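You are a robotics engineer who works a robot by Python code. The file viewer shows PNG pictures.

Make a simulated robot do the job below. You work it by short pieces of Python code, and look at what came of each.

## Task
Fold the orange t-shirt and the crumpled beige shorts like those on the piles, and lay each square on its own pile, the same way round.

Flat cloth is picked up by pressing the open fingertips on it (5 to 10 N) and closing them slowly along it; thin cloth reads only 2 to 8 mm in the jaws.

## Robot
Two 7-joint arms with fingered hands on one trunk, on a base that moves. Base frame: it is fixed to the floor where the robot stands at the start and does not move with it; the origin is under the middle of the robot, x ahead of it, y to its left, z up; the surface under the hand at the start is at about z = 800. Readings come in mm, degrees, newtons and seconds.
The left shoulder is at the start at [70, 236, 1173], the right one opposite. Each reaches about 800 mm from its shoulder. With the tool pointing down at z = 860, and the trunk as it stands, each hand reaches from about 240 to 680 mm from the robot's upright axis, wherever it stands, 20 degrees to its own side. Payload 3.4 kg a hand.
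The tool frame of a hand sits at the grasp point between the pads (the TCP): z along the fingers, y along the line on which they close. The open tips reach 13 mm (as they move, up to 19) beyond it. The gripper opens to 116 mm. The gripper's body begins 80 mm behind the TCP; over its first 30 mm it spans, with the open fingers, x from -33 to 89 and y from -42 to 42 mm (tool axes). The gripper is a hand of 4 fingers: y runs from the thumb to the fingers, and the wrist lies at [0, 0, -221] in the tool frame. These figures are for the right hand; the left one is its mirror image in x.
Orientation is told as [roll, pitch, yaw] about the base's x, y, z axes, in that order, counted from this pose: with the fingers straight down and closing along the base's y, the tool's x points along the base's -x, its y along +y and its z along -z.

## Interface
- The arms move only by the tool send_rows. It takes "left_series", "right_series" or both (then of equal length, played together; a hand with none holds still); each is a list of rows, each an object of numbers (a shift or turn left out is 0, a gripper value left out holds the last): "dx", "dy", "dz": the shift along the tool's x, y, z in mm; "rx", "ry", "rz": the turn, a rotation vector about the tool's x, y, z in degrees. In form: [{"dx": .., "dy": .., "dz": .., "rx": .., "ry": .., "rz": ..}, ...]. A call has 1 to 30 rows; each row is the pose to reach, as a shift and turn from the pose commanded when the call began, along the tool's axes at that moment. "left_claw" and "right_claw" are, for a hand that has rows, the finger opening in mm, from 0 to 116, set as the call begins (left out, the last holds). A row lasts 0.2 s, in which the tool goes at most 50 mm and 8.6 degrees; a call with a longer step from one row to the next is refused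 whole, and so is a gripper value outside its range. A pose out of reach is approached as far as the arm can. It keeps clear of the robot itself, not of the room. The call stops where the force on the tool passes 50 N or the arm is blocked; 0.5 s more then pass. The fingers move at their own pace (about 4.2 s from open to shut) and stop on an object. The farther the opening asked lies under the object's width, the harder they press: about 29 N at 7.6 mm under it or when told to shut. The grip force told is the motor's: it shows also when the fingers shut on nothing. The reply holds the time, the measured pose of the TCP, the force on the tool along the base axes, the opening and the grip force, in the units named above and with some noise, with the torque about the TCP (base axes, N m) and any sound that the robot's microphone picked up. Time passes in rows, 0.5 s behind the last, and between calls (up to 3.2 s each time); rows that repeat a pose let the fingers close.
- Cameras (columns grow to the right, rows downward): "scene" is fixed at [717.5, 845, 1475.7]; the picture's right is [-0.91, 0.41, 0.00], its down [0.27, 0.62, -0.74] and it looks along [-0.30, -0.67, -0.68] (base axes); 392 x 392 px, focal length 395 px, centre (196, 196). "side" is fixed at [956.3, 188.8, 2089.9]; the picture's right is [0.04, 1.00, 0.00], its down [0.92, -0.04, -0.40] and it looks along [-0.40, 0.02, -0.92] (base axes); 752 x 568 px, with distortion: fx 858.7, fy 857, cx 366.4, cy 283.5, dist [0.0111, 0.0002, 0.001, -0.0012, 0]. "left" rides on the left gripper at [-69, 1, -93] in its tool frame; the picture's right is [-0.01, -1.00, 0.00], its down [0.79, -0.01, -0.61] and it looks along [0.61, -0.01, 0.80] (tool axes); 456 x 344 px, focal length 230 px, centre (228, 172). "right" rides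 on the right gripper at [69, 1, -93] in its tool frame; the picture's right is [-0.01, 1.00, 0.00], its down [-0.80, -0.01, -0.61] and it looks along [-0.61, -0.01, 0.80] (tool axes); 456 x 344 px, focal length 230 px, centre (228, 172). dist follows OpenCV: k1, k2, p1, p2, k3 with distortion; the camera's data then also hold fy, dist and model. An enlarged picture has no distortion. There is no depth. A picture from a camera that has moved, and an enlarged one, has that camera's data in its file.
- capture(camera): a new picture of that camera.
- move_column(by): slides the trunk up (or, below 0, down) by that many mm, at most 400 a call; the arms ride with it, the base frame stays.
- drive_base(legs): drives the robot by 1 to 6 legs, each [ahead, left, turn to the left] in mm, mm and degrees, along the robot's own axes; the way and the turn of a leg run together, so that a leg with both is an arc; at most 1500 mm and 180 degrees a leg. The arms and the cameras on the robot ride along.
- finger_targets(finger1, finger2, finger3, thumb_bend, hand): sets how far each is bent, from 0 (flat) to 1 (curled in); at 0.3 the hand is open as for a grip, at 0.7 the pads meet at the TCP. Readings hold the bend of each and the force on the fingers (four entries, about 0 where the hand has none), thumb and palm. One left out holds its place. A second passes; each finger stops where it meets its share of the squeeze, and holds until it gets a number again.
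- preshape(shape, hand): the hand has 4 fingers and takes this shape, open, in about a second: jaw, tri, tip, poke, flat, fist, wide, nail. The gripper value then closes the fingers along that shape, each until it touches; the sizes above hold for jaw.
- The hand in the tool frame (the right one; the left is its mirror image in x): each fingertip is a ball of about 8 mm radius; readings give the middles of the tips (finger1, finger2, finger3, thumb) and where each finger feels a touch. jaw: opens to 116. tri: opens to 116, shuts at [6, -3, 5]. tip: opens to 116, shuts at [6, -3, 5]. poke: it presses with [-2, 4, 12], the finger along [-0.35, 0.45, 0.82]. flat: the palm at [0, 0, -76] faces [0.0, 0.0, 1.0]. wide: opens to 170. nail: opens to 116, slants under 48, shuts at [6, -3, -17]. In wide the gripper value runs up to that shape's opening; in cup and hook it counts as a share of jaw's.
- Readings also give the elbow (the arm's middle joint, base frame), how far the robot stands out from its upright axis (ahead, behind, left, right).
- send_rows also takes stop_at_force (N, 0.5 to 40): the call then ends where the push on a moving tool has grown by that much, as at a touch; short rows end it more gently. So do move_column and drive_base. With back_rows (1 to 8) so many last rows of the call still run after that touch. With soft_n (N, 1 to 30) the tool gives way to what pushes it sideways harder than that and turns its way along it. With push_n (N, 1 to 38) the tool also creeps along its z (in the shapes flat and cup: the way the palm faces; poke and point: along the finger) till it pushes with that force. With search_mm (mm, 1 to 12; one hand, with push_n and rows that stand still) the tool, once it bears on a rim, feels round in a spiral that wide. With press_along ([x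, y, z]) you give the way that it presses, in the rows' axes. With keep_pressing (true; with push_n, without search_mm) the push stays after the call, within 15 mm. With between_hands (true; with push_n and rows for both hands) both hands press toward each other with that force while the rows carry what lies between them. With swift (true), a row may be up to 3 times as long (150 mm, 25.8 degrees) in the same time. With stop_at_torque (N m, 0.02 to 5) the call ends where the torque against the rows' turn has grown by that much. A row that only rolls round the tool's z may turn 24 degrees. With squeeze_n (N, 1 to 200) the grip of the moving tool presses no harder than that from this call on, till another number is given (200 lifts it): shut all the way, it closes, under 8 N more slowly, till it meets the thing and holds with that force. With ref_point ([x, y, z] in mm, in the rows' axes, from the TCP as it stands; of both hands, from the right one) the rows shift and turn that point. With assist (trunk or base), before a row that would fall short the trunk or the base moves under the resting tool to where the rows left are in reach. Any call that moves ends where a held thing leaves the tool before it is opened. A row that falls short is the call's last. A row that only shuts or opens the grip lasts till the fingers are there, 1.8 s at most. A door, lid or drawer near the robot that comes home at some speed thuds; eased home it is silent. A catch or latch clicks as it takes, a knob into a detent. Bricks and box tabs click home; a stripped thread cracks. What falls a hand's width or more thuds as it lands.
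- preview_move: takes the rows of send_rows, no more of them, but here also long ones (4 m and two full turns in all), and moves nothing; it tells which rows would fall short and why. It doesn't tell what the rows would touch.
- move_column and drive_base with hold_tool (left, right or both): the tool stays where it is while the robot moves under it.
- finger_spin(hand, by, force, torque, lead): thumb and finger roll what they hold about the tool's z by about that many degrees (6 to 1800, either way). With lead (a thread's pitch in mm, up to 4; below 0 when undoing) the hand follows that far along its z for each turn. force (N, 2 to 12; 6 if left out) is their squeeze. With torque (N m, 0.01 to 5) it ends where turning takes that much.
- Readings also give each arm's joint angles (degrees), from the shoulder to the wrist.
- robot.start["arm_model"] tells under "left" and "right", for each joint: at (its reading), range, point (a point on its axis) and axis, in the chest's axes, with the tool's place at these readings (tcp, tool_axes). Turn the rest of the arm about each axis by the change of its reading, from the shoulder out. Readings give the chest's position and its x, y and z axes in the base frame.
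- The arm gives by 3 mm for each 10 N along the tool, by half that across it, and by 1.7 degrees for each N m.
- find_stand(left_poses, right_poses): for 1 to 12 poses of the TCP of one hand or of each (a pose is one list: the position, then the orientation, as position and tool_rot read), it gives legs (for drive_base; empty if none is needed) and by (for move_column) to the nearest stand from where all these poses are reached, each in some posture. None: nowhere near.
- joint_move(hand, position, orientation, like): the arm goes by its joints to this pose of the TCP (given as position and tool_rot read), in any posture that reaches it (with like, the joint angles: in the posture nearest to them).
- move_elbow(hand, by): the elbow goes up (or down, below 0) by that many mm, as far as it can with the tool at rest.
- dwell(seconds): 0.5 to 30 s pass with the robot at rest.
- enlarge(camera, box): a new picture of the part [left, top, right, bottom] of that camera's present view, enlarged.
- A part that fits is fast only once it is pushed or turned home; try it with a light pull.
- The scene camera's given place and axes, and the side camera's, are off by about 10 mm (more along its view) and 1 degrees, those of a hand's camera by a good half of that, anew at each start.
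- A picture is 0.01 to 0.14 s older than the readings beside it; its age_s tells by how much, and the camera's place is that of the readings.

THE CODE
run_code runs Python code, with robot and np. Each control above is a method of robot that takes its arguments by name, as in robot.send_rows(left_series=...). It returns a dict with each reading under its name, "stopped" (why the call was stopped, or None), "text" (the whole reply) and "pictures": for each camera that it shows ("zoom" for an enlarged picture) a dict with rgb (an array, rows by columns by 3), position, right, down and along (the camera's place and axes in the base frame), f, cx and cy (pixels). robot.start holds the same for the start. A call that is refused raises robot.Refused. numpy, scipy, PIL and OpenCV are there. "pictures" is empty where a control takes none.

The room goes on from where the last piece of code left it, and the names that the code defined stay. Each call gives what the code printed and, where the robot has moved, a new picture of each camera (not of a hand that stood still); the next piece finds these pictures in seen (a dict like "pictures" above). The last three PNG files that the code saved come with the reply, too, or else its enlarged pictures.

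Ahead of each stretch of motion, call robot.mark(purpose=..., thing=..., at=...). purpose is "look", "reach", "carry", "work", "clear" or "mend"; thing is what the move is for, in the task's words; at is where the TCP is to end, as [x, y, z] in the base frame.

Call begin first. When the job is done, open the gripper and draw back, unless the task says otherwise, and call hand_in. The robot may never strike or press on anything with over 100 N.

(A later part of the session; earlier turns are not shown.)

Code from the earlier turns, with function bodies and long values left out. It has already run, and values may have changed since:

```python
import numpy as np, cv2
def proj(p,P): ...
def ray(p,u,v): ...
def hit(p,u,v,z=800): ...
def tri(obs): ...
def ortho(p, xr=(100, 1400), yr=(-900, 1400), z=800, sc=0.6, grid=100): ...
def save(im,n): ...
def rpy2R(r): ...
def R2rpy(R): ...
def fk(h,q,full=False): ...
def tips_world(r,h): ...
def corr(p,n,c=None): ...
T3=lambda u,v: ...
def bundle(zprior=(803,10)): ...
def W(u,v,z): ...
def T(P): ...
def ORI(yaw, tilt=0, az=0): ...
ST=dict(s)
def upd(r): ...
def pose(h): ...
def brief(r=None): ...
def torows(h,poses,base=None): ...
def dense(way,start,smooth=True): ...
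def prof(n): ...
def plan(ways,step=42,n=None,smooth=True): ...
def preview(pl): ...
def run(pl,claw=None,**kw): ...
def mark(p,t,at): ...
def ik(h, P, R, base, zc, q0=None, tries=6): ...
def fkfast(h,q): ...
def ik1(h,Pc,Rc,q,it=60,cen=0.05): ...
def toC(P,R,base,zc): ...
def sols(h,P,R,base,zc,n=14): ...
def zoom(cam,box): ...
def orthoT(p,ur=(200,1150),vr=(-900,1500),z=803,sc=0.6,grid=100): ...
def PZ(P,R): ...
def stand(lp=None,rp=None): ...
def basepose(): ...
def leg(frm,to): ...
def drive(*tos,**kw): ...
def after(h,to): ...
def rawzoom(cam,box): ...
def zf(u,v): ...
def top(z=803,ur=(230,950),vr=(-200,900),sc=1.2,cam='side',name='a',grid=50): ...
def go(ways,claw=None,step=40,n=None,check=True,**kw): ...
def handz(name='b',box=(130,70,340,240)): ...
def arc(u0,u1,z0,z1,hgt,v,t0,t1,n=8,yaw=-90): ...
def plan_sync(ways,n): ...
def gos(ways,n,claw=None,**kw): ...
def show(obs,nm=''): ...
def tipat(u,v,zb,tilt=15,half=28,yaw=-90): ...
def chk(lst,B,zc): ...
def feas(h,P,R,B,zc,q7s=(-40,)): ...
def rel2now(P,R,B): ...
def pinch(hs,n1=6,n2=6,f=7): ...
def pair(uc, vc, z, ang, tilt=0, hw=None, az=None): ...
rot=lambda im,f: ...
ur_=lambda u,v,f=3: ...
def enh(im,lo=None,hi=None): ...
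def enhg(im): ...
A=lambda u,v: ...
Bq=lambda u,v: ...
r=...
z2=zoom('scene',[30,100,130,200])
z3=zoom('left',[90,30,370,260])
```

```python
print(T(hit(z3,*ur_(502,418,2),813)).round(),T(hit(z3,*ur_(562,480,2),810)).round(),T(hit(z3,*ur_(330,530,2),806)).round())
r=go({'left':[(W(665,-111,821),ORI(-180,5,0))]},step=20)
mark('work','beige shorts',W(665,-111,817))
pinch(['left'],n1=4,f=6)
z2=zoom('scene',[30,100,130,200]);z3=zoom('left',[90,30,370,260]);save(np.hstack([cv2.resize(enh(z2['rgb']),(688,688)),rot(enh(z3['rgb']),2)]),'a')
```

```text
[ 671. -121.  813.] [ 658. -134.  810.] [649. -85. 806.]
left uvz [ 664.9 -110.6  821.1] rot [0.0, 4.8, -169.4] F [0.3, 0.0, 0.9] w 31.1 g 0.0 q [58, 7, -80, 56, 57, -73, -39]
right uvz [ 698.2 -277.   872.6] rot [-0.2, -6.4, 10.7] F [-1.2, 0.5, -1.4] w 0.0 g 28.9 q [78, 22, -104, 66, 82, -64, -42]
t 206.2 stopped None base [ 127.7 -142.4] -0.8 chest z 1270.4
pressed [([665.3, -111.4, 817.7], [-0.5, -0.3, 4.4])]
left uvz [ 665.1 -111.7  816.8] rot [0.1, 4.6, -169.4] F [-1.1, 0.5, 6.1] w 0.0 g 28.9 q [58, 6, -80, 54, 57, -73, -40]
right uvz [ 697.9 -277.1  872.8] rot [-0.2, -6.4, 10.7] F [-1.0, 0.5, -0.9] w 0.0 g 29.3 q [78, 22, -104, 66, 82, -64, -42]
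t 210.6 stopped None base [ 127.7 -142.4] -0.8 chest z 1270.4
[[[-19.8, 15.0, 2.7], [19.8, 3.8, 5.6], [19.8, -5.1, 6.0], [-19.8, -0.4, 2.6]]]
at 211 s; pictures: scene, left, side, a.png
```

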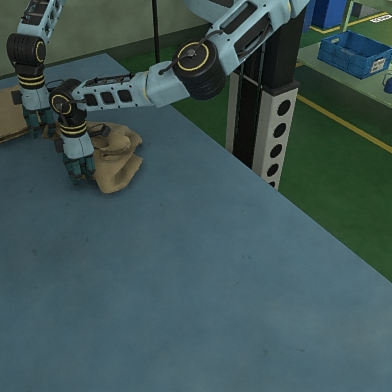

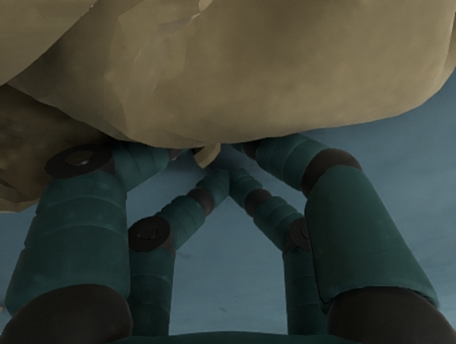

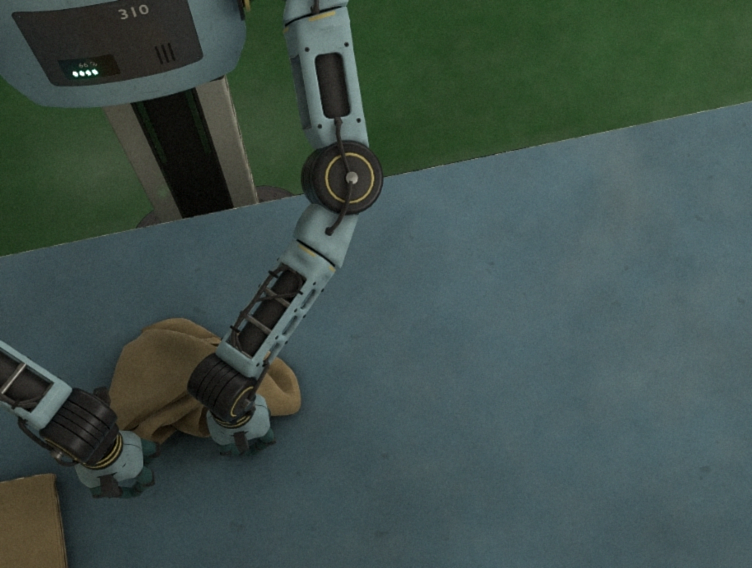

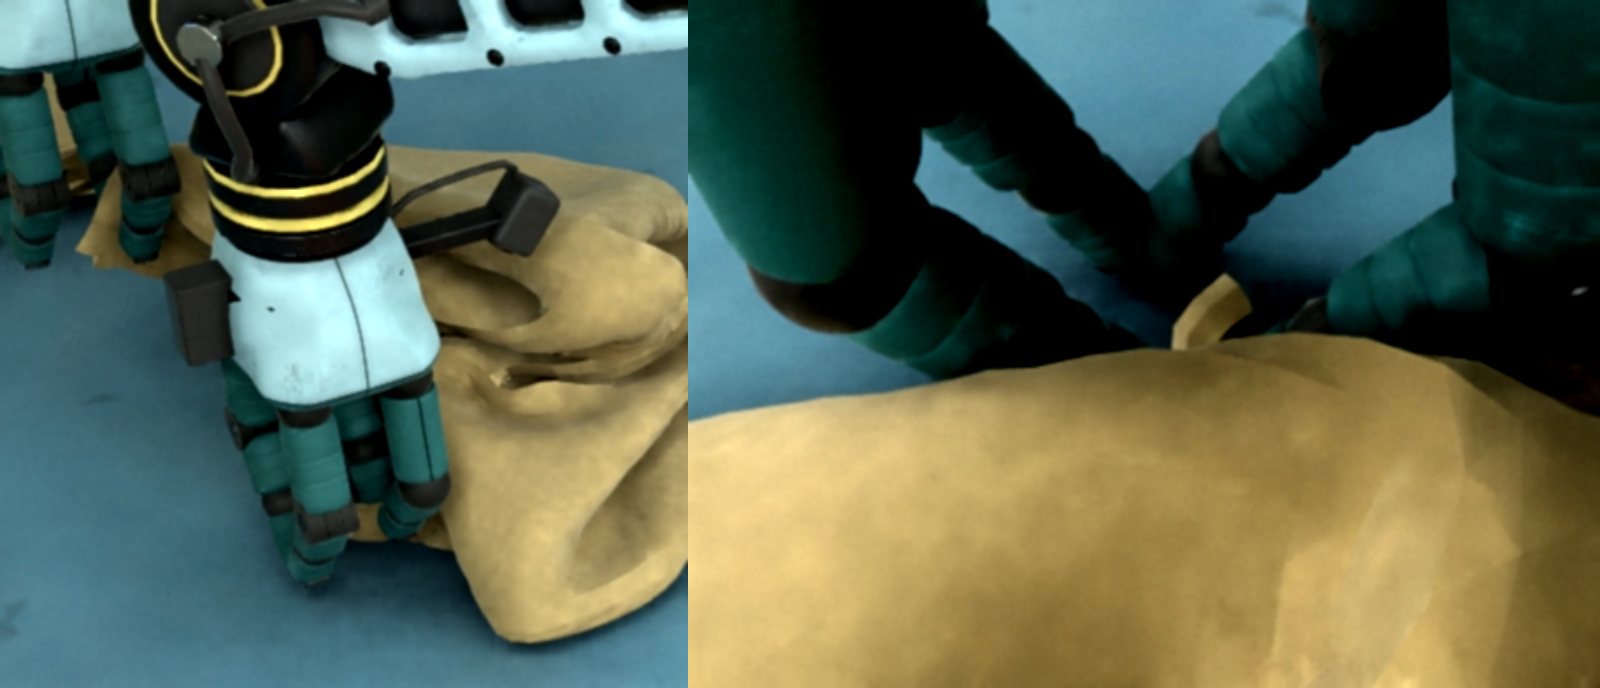

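```python
def two(u,vc,z,sep,tilt): return (W(u,vc+sep/2,z),ORI(-180,tilt,0)),(W(u,vc-sep/2,z),ORI(0,tilt,0))
def gotwo(w,**kw): return go({'left':[x[0] for x in w],'right':[x[1] for x in w]},**kw)
w=[two(700,-180,930,200,10),two(670,-160,1130,255,26),two(635,-145,1335,280,50)]
mark('work','beige shorts',w[-1][0][0])
r=gotwo(w,step=30)
def views(b1,b2,name='a'):
    a_=zoom('scene',b1);b_=zoom('side',b2);save(np.hstack([cv2.resize(enh(a_['rgb']),(680,680),interpolation=cv2.INTER_CUBIC),cv2.resize(enh(b_['rgb']),(902,680))]),name);return a_,b_
a_,b_=views([0,0,200,200],[0,200,380,487])
```

```text
left uvz [ 629.8   -8.  1333. ] rot [1.4, 50.4, -168.5] F [2.9, -15.2, -1.4] w 0.0 g 29.3 q [102, 43, -61, 120, 66, -103, -23]
right uvz [ 634.6 -279.6 1335.3] rot [1.0, -50.0, 10.1] F [-3.5, 16.4, -1.6] w 0.0 g 28.9 q [124, 46, -86, 117, 77, -88, -19]
t 215.2 stopped None base [ 127.7 -142.4] -0.8 chest z 1270.8
at 215 s; pictures: scene, right, left, side, a.png
```

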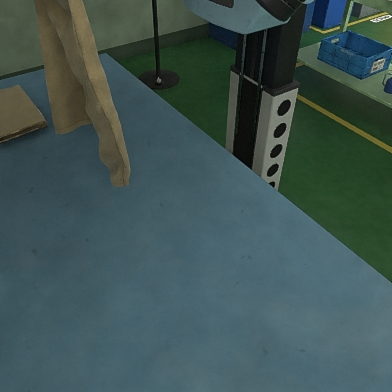

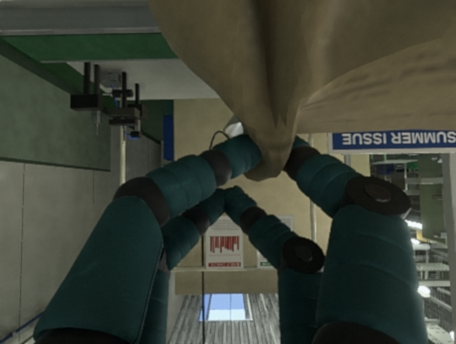

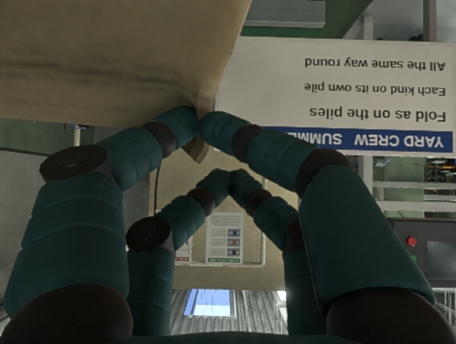

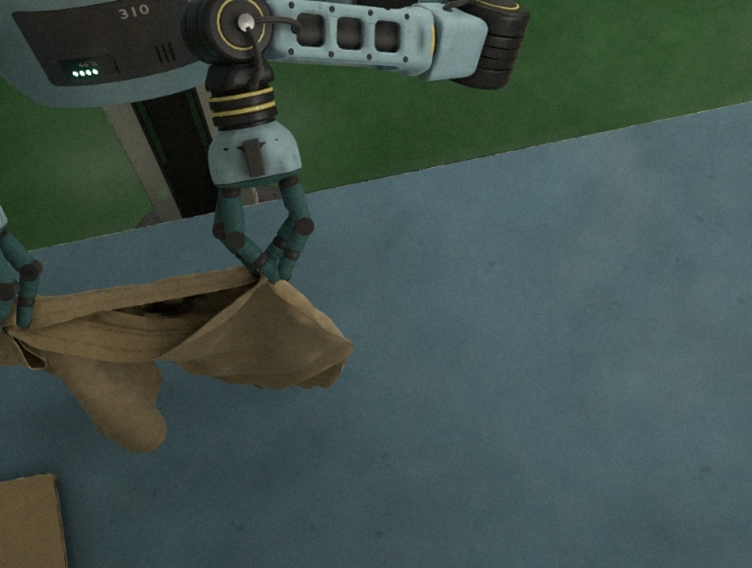

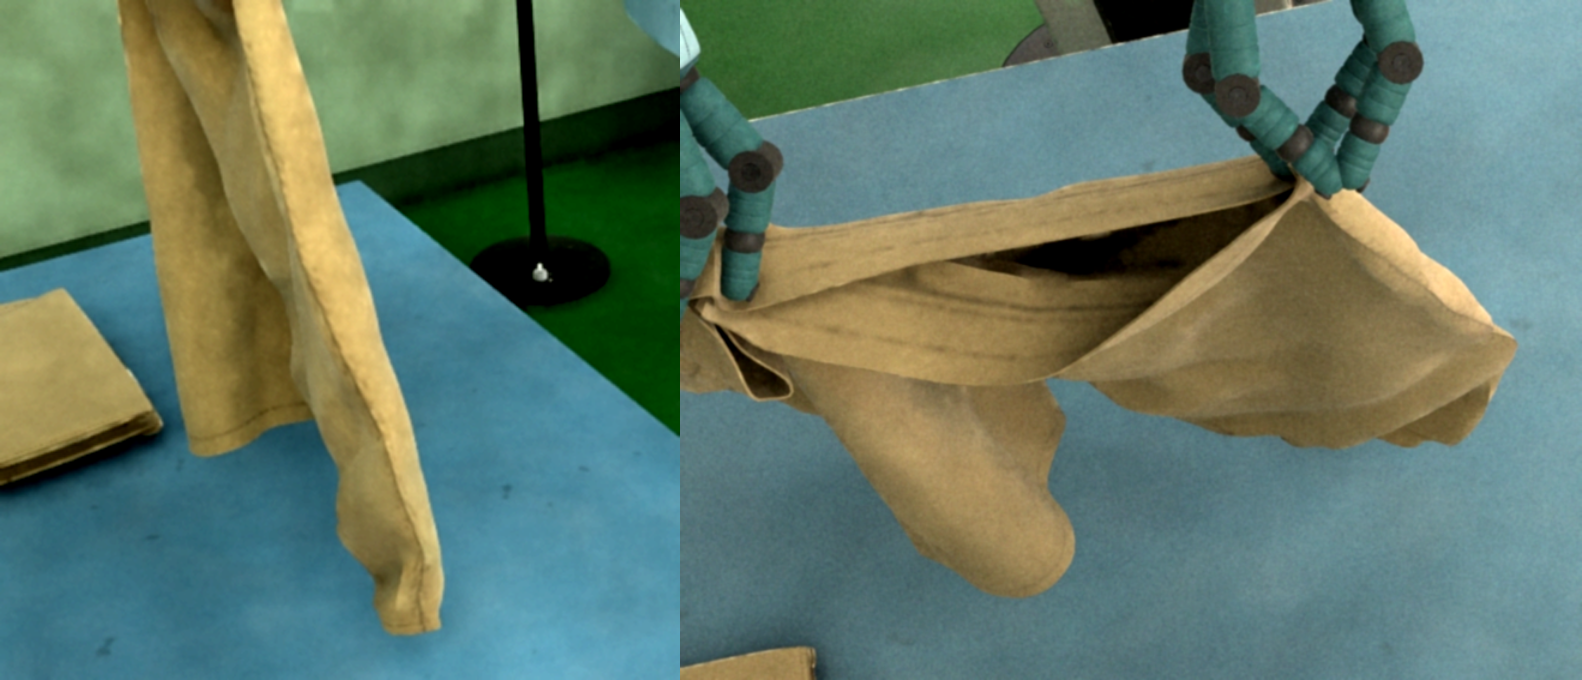

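```python
pL,pR=T(ST['left_position']),T(ST['right_position'])
r=go({'left':[(W(633,pL[1]-2,1338),ORI(-180,50,0))],'right':[(W(635,pR[1]+2,1338),ORI(0,50,0))]},n=1)
B6=(-250,150,0)
mark('work','beige shorts',after('left',B6))
r=drive(B6);brief()
a_,b_=views([100,0,340,240],[230,0,600,279])
```

```text
left uvz [ 633.4   -9.4 1337.8] rot [-0.3, 50.2, -169.4] F [2.2, -12.6, -1.6] w 0.0 g 28.7 q [103, 42, -62, 118, 66, -104, -24]
right uvz [ 635.1 -278.8 1338.2] rot [0.4, -50.0, 10.6] F [-2.7, 13.4, -1.5] w 0.0 g 29.3 q [124, 45, -86, 117, 77, -88, -19]
t 219.1 stopped None base [ 127.7 -142.4] -0.8 chest z 1270.8
left uvz [ 251.1  283.2 1338. ] rot [-0.4, 50.2, -169.0] F [1.7, -12.5, -1.3] w 0.0 g 28.9 q [103, 42, -62, 118, 66, -104, -24]
right uvz [ 255.1   14.1 1338. ] rot [0.3, -50.0, 11.1] F [-2.8, 13.3, -0.6] w 0.0 g 28.8 q [124, 45, -86, 117, 77, -88, -19]
t 222.7 stopped None base [-249.3  146.4] 0.3 chest z 1270.8
at 223 s; pictures: scene, right, left, side, a.png
```

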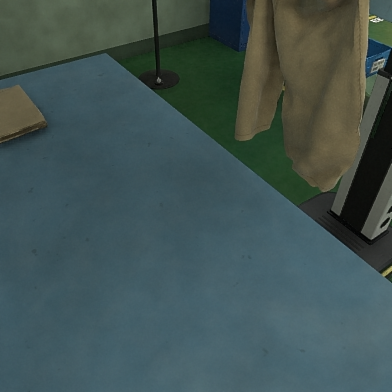

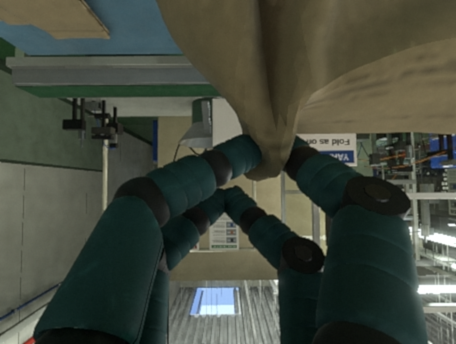

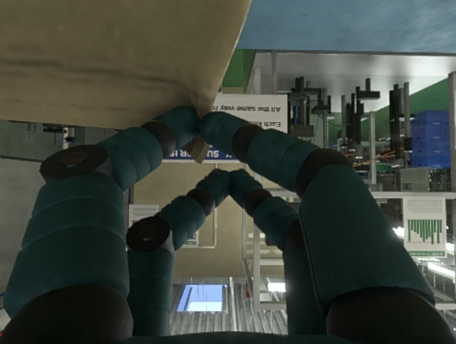

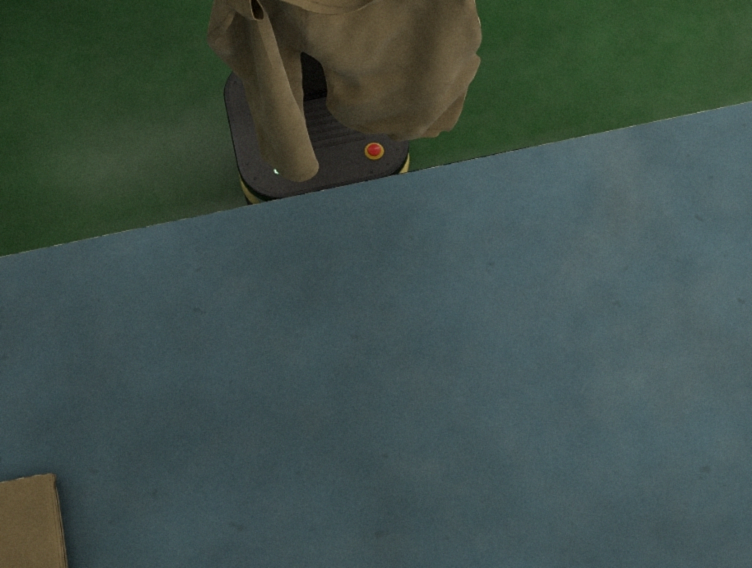

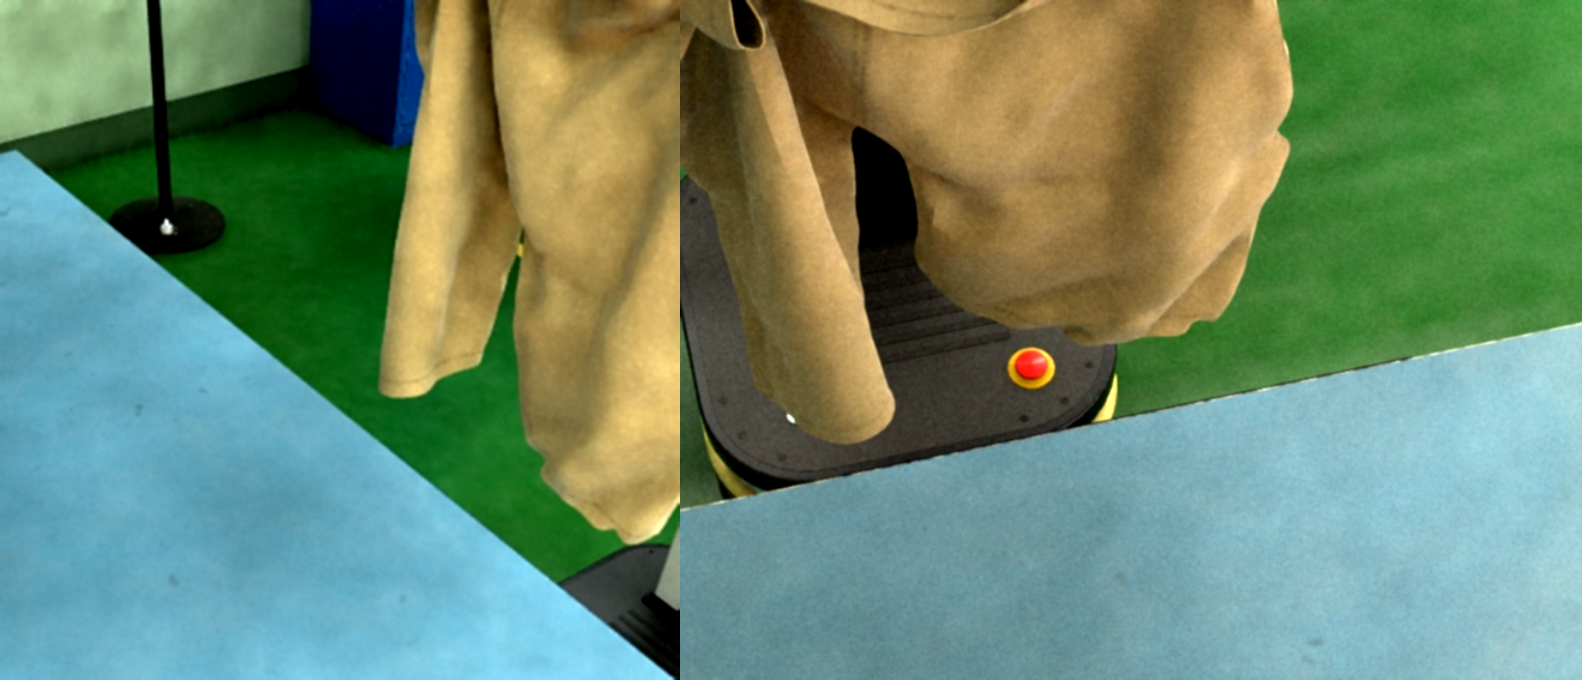

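```python
VC=150
w=[two(195,VC,1310,259,45),two(185,VC,1150,259,25),two(190,VC,965,259,5)]
mark('work','beige shorts',w[-1][0][0])
r=gotwo(w,step=30)
a_,b_=views([170,20,392,242],[230,20,530,246])
```

```text
left uvz [189.  279.1 966.8] rot [0.4, 5.3, -169.2] F [0.2, -2.8, -0.5] w 0.0 g 29.4 q [76, 44, -90, 112, 72, -82, -21]
right uvz [189.8  21.4 965.9] rot [0.0, -5.2, 10.5] F [-0.7, 2.5, -1.7] w 0.0 g 29.0 q [90, 40, -106, 110, 79, -74, -18]
t 226.4 stopped None base [-249.3  146.4] 0.3 chest z 1275.2
at 226 s; pictures: scene, right, left, side, a.png
```

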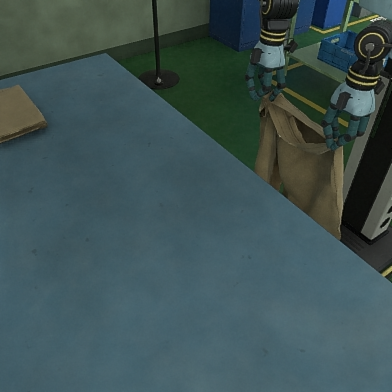

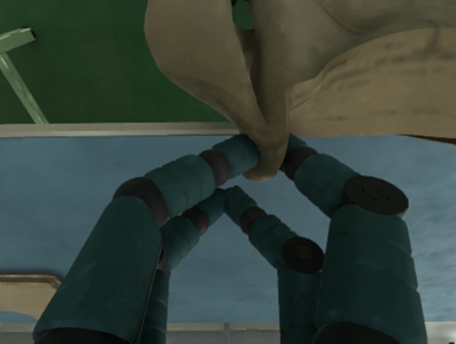

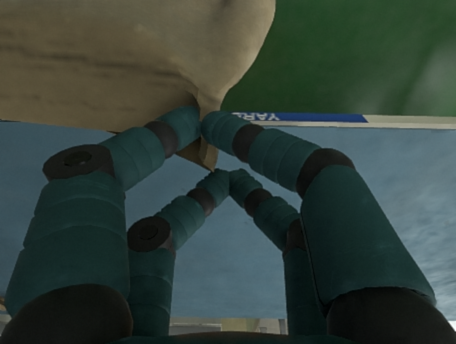

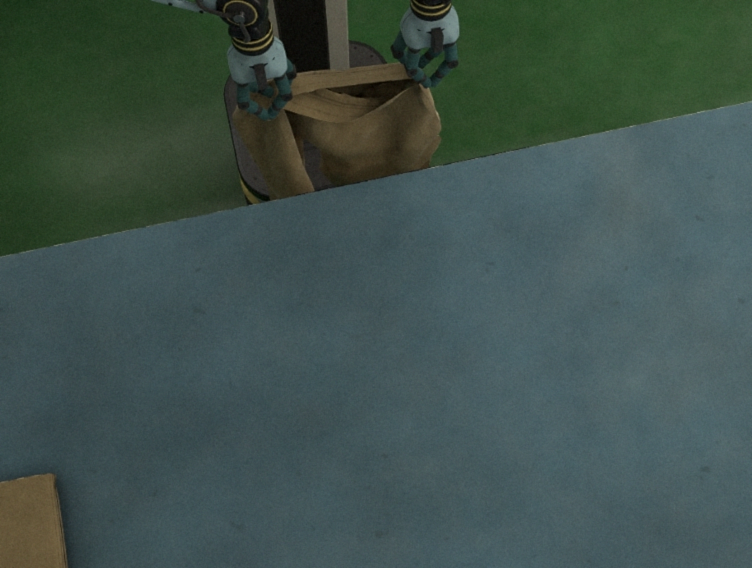

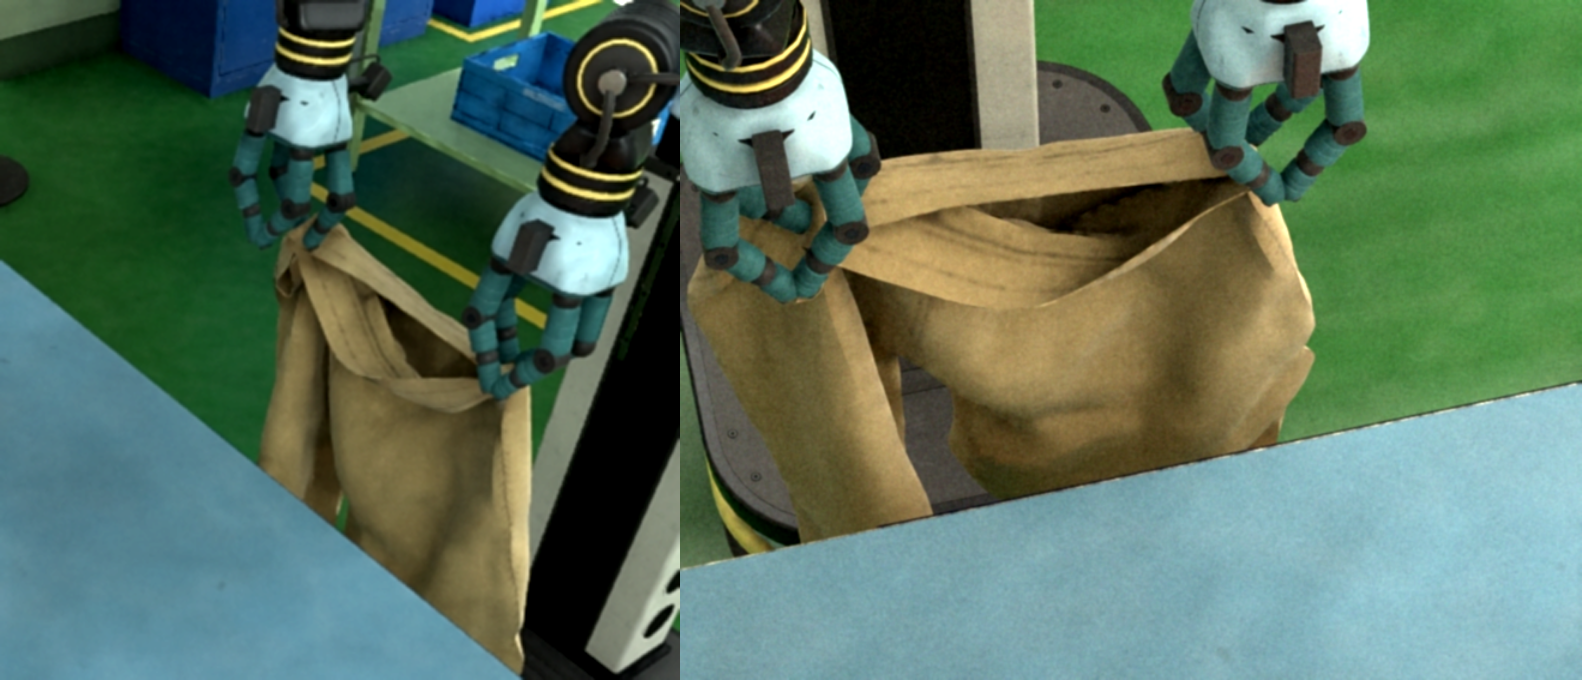

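```python
B7=(200,150,0)
mark('work','beige shorts',W(785,280,825))
r=drive(B7);brief()
vc=(T(ST['left_position'])[1]+T(ST['right_position'])[1])/2
r=gotwo([two(715,vc,885,259,5),two(785,vc,828,259,5)],step=24)
def topE(z=805,ur=(230,950),vr=(-300,600),sc=1.4,name='a'):
    p=corr(robot.capture(camera='side')['pictures']['side'],'side');save(enh(orthoT(p,ur,vr,z,sc,50)),name);return p
sd=topE()
a_=zoom('scene',[20,120,340,392]);save(cv2.resize(enh(a_['rgb']),None,fx=3,fy=3,interpolation=cv2.INTER_CUBIC),'b')
```

```text
left uvz [639.6 278.2 965.9] rot [0.3, 5.1, -169.4] F [0.0, -2.0, -0.7] w 0.0 g 28.7 q [76, 44, -90, 111, 72, -82, -21]
right uvz [638.8  20.5 965.9] rot [0.0, -5.1, 10.2] F [-1.4, 2.9, -1.6] w 0.0 g 29.1 q [90, 40, -105, 110, 79, -74, -18]
t 230.2 stopped None base [193.7 149.9] -0.1 chest z 1275.2
left uvz [784.8 277.7 828.5] rot [0.2, 4.9, -169.3] F [-0.7, -3.0, -0.2] w 0.0 g 28.0 q [66, 14, -90, 46, 73, -66, -54]
right uvz [785.1  20.4 828.5] rot [-0.1, -5.0, 10.6] F [-1.5, 2.8, -0.6] w 0.0 g 29.1 q [70, 11, -102, 44, 84, -62, -53]
t 232.7 stopped None base [193.7 149.9] -0.1 chest z 1275.2
at 233 s; pictures: scene, right, left, side, a.png, b.png
```

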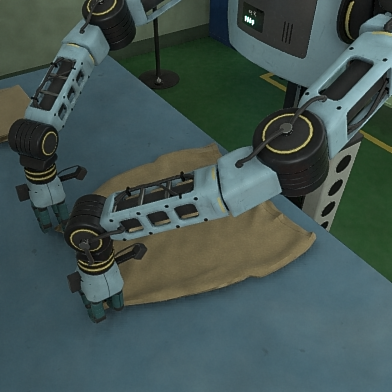

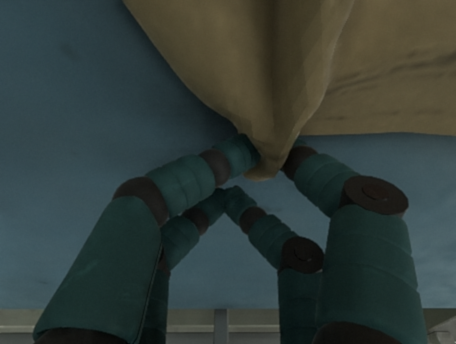

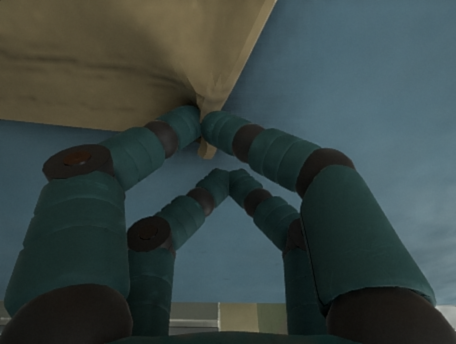

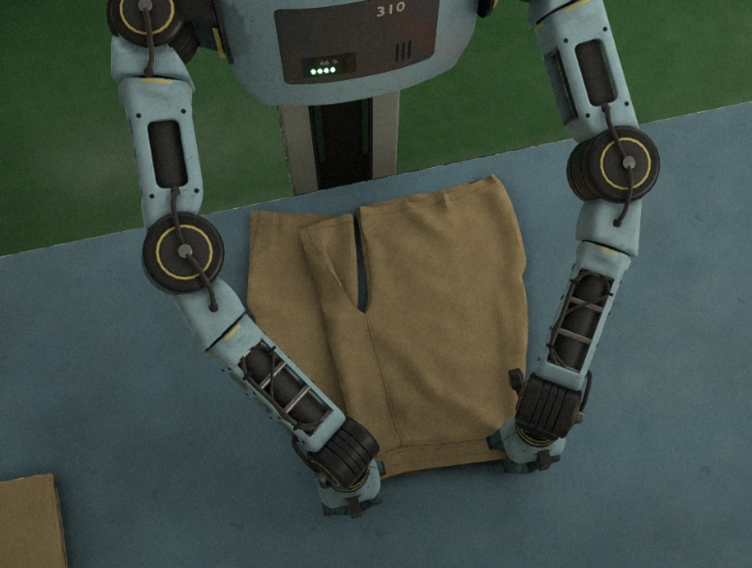

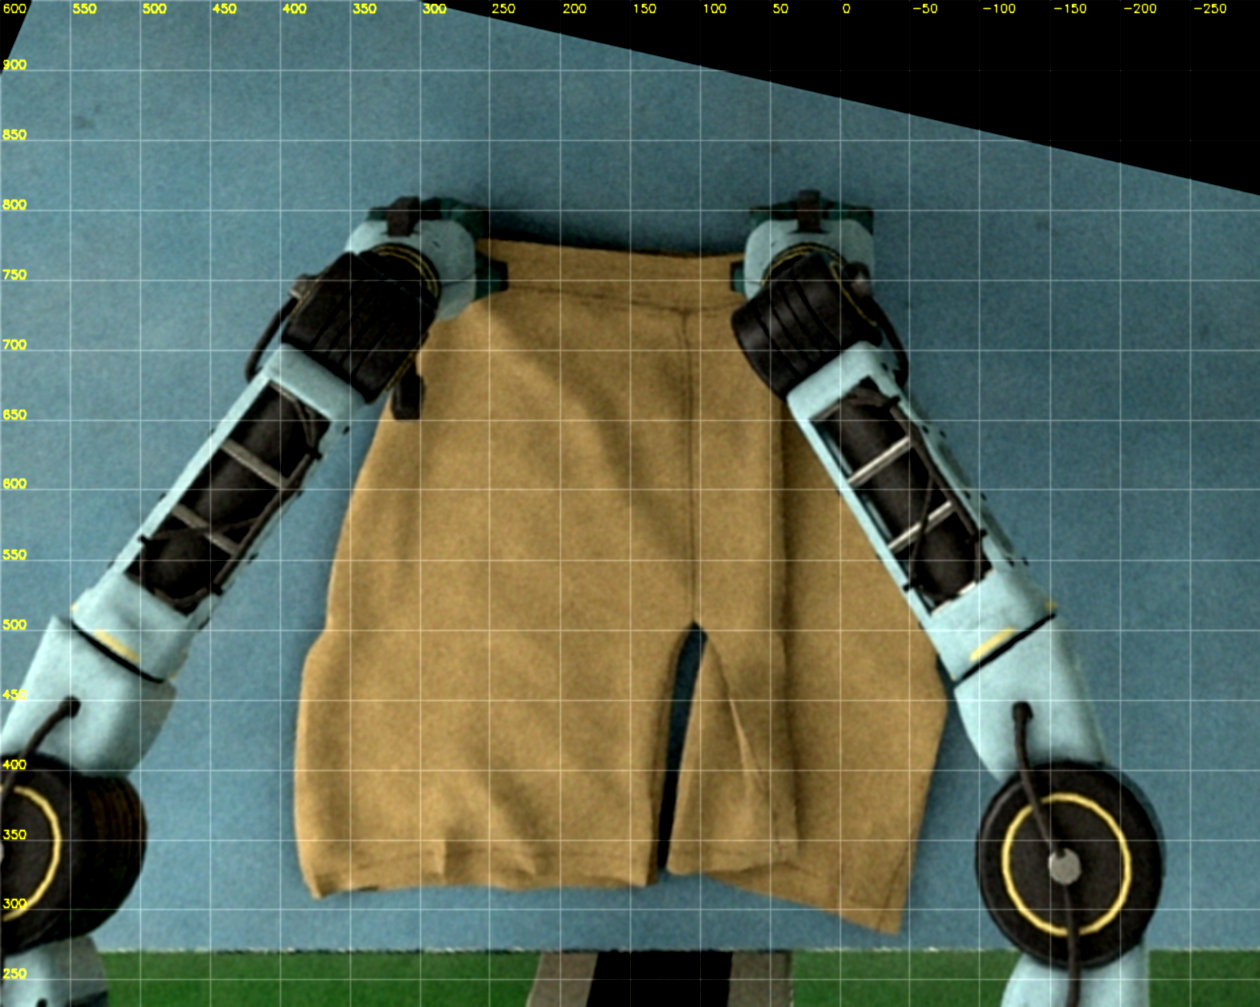

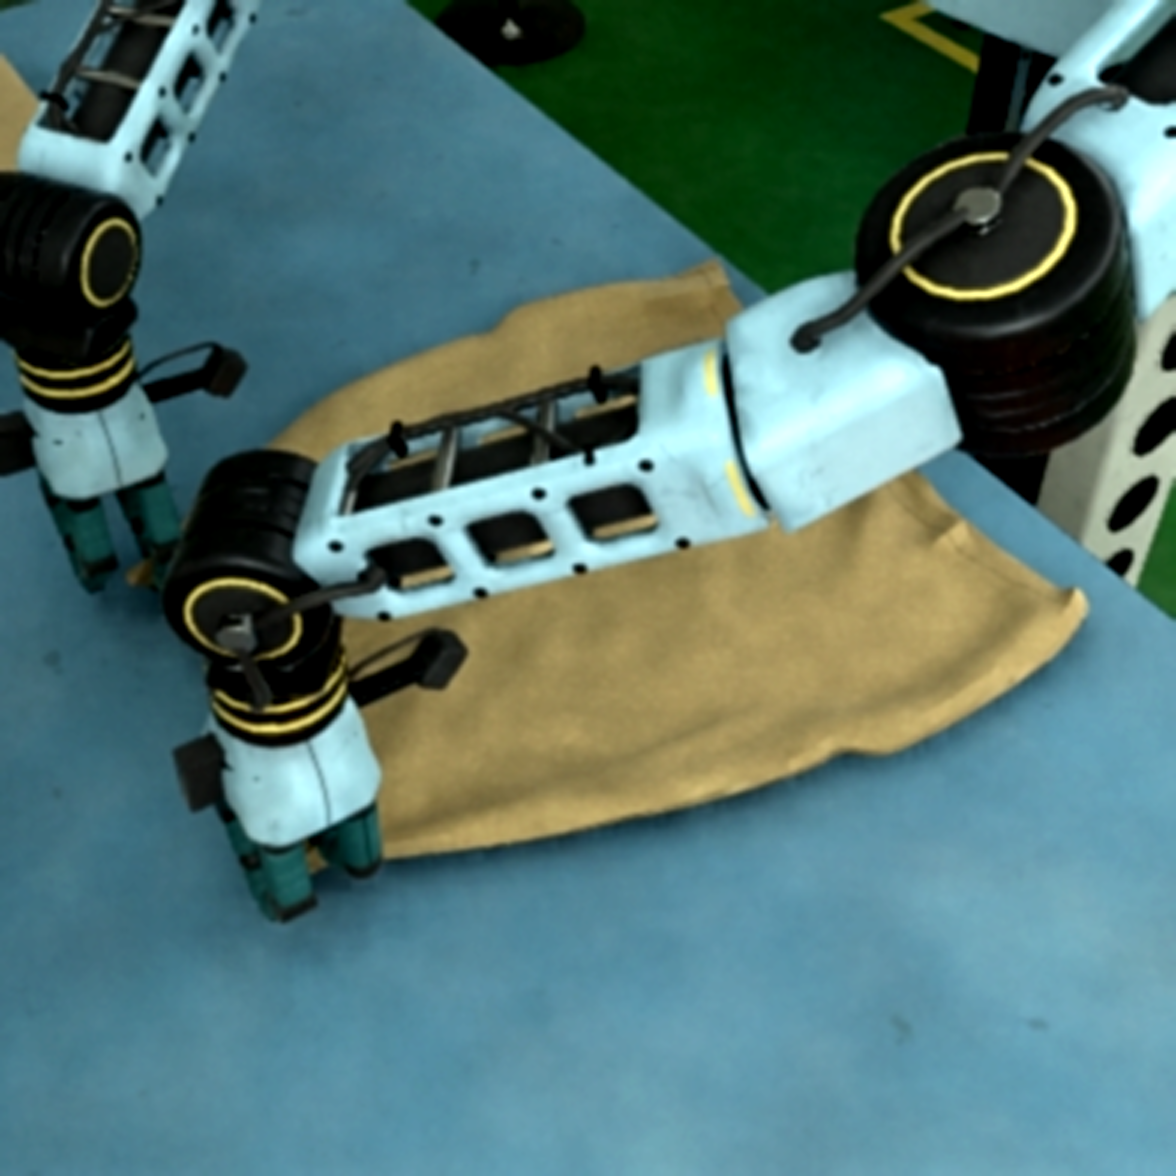

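```python
mark('clear','beige shorts',W(740,-90,930))
r=go({'left':[(W(785,277,822),ORI(-180,5,0))],'right':[(W(785,22,823),ORI(0,5,0))]},n=1)
r=gos({'right':[(W(785,21,823),ORI(0,5,0)),(W(785,19,825),ORI(0,5,0)),(W(785,17,830),ORI(0,5,0)),(W(783,10,870),ORI(0,3,0)),(W(750,-45,925),ORI(0,0,0)),(W(700,-110,950),ORI(0,0,0))]},14,claw={'right':45})
sd=topE()
z1=zoom('side',[250,330,450,500]);z2=zoom('right',[228,0,456,220]);save(np.hstack([enh(z1['rgb'])[::-1,::-1],cv2.resize(rot(enh(z2['rgb']),1),(752,567))]),'b')
```

```text
left uvz [784.8 277.8 821.7] rot [-0.2, 5.1, -169.3] F [0.3, -1.9, 0.4] w 0.0 g 29.0 q [65, 13, -90, 45, 72, -65, -54]
right uvz [785.3  22.  823.4] rot [-0.1, -5.0, 10.6] F [-1.0, 1.5, 0.8] w 0.0 g 28.6 q [70, 10, -102, 42, 84, -61, -54]
t 233.3 stopped None base [193.7 149.9] -0.1 chest z 1275.3
left uvz [785.4 277.6 822. ] rot [-0.3, 5.1, -169.3] F [-0.6, 0.3, 0.1] w 0.0 g 28.5 q [65, 13, -90, 44, 72, -65, -54]
right uvz [ 700.2 -112.1  948.8] rot [0.3, -0.3, 10.9] F [-0.6, 0.5, 0.1] w 45.4 g 0.1 q [86, 51, -103, 92, 87, -74, -49]
t 237.2 stopped None base [193.7 149.9] -0.1 chest z 1274.4
at 237 s; pictures: scene, right, left, side, a.png, b.png
```

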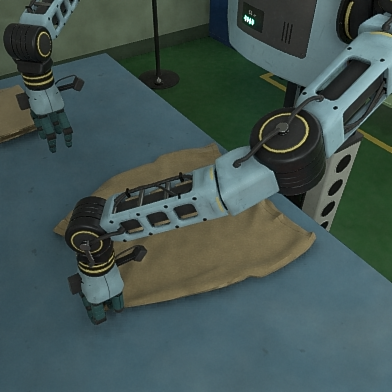

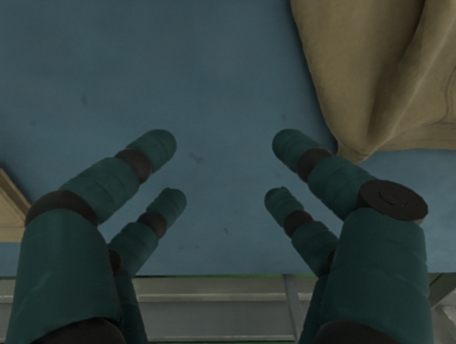

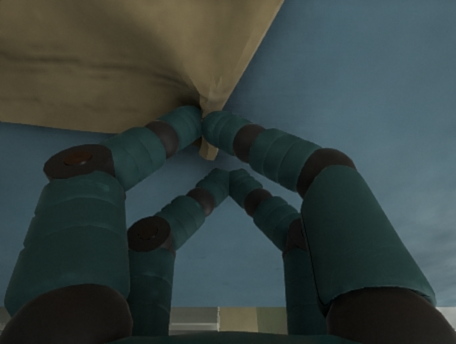

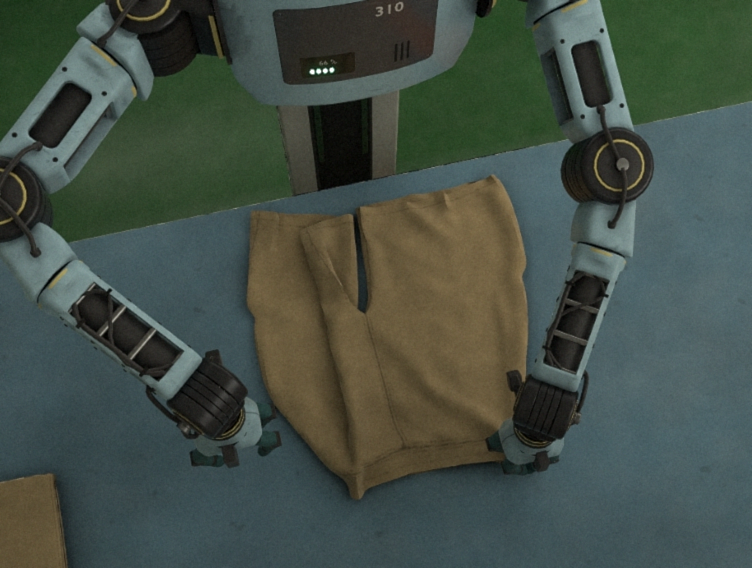

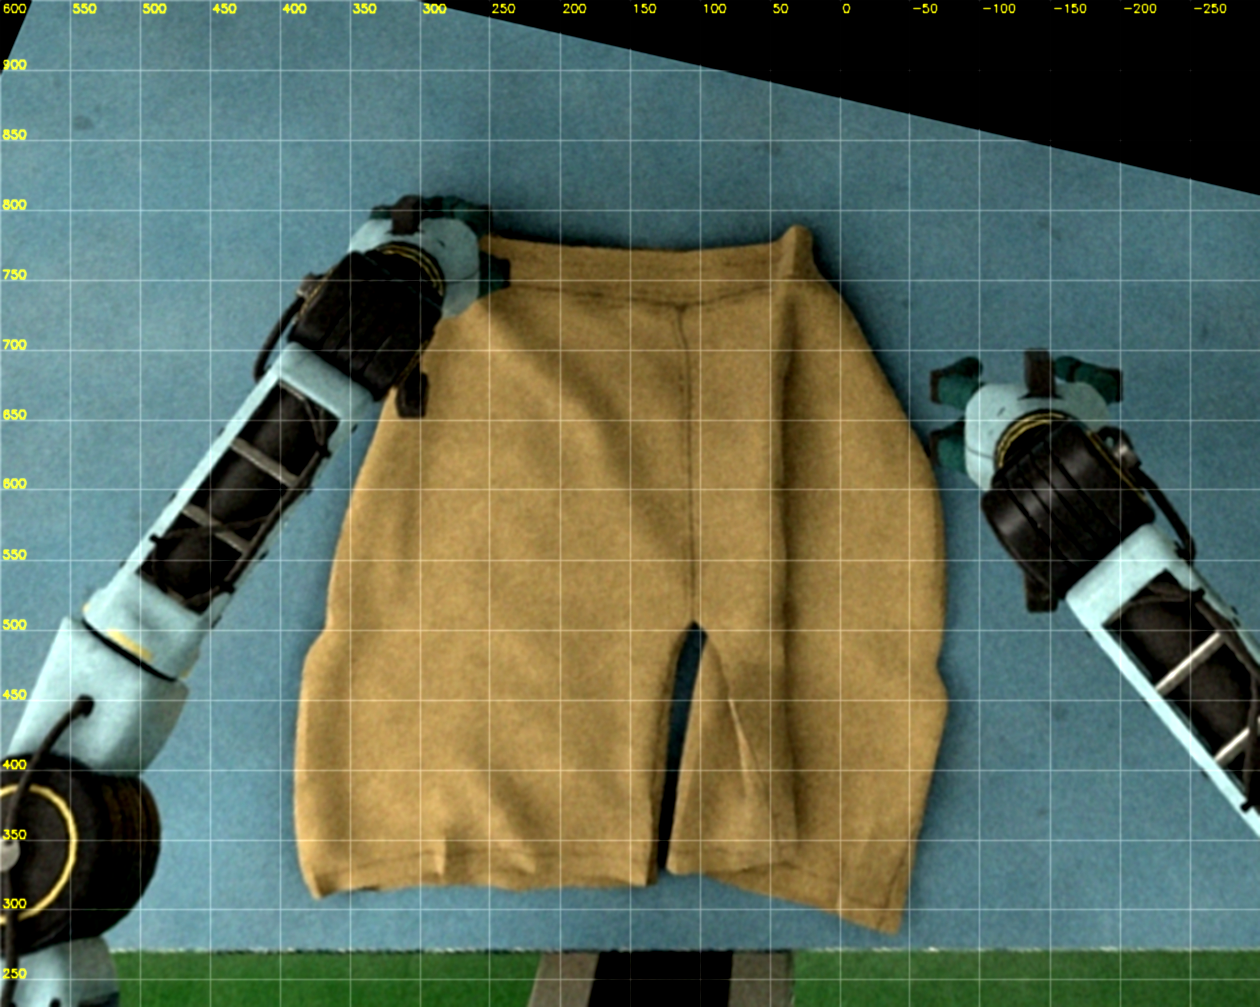

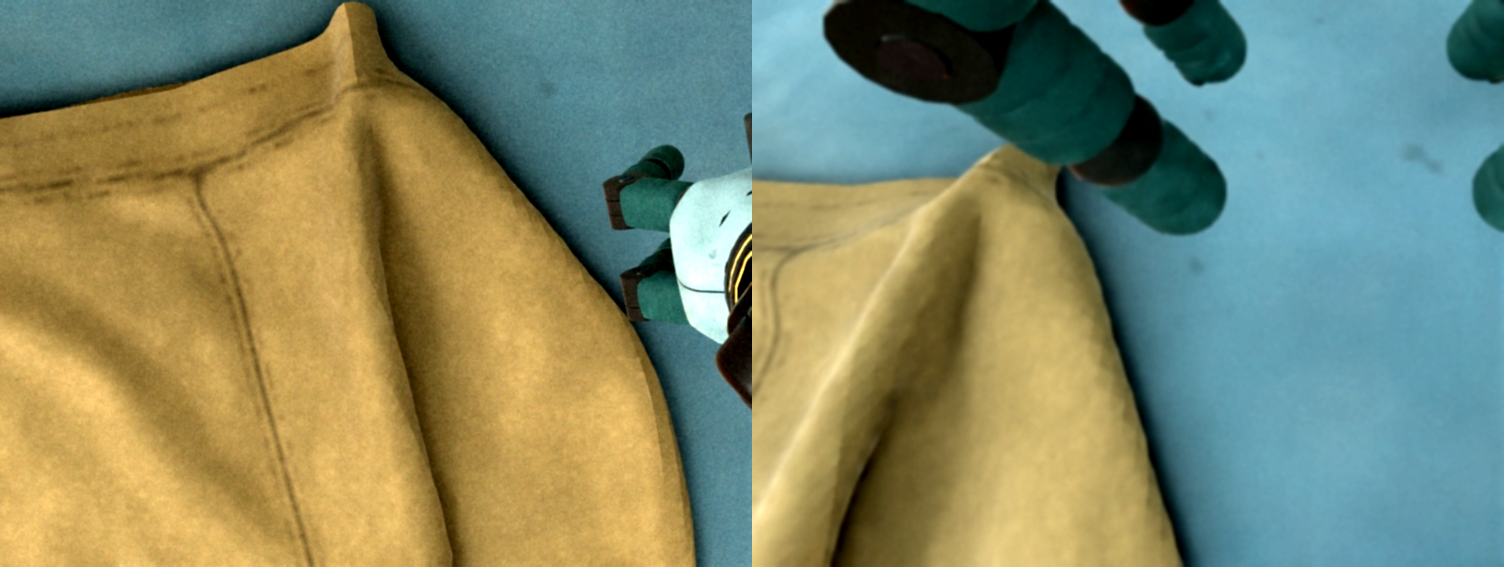

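```python
z1=zoom('side',[310,425,435,520]);z2=zoom('scene',[40,180,106,246]);z3=zoom('right',[310,100,400,170]);z4=zoom('left',[0,60,200,210])
save(cv2.resize(enh(z1['rgb'])[::-1,::-1],None,fx=1.5,fy=1.5,interpolation=cv2.INTER_CUBIC),'a');save(np.hstack([cv2.resize(enh(z2['rgb']),(688,688),interpolation=cv2.INTER_CUBIC),rot(enh(z3['rgb']),2)]),'b')
z5=zoom('side',[235,170,545,405]);save(cv2.resize(enhg(z5['rgb'])[::-1,::-1],None,fx=1.8,fy=1.8,interpolation=cv2.INTER_CUBIC),'c')
```

```text
at 237 s; pictures: a.png, b.png, c.png
```

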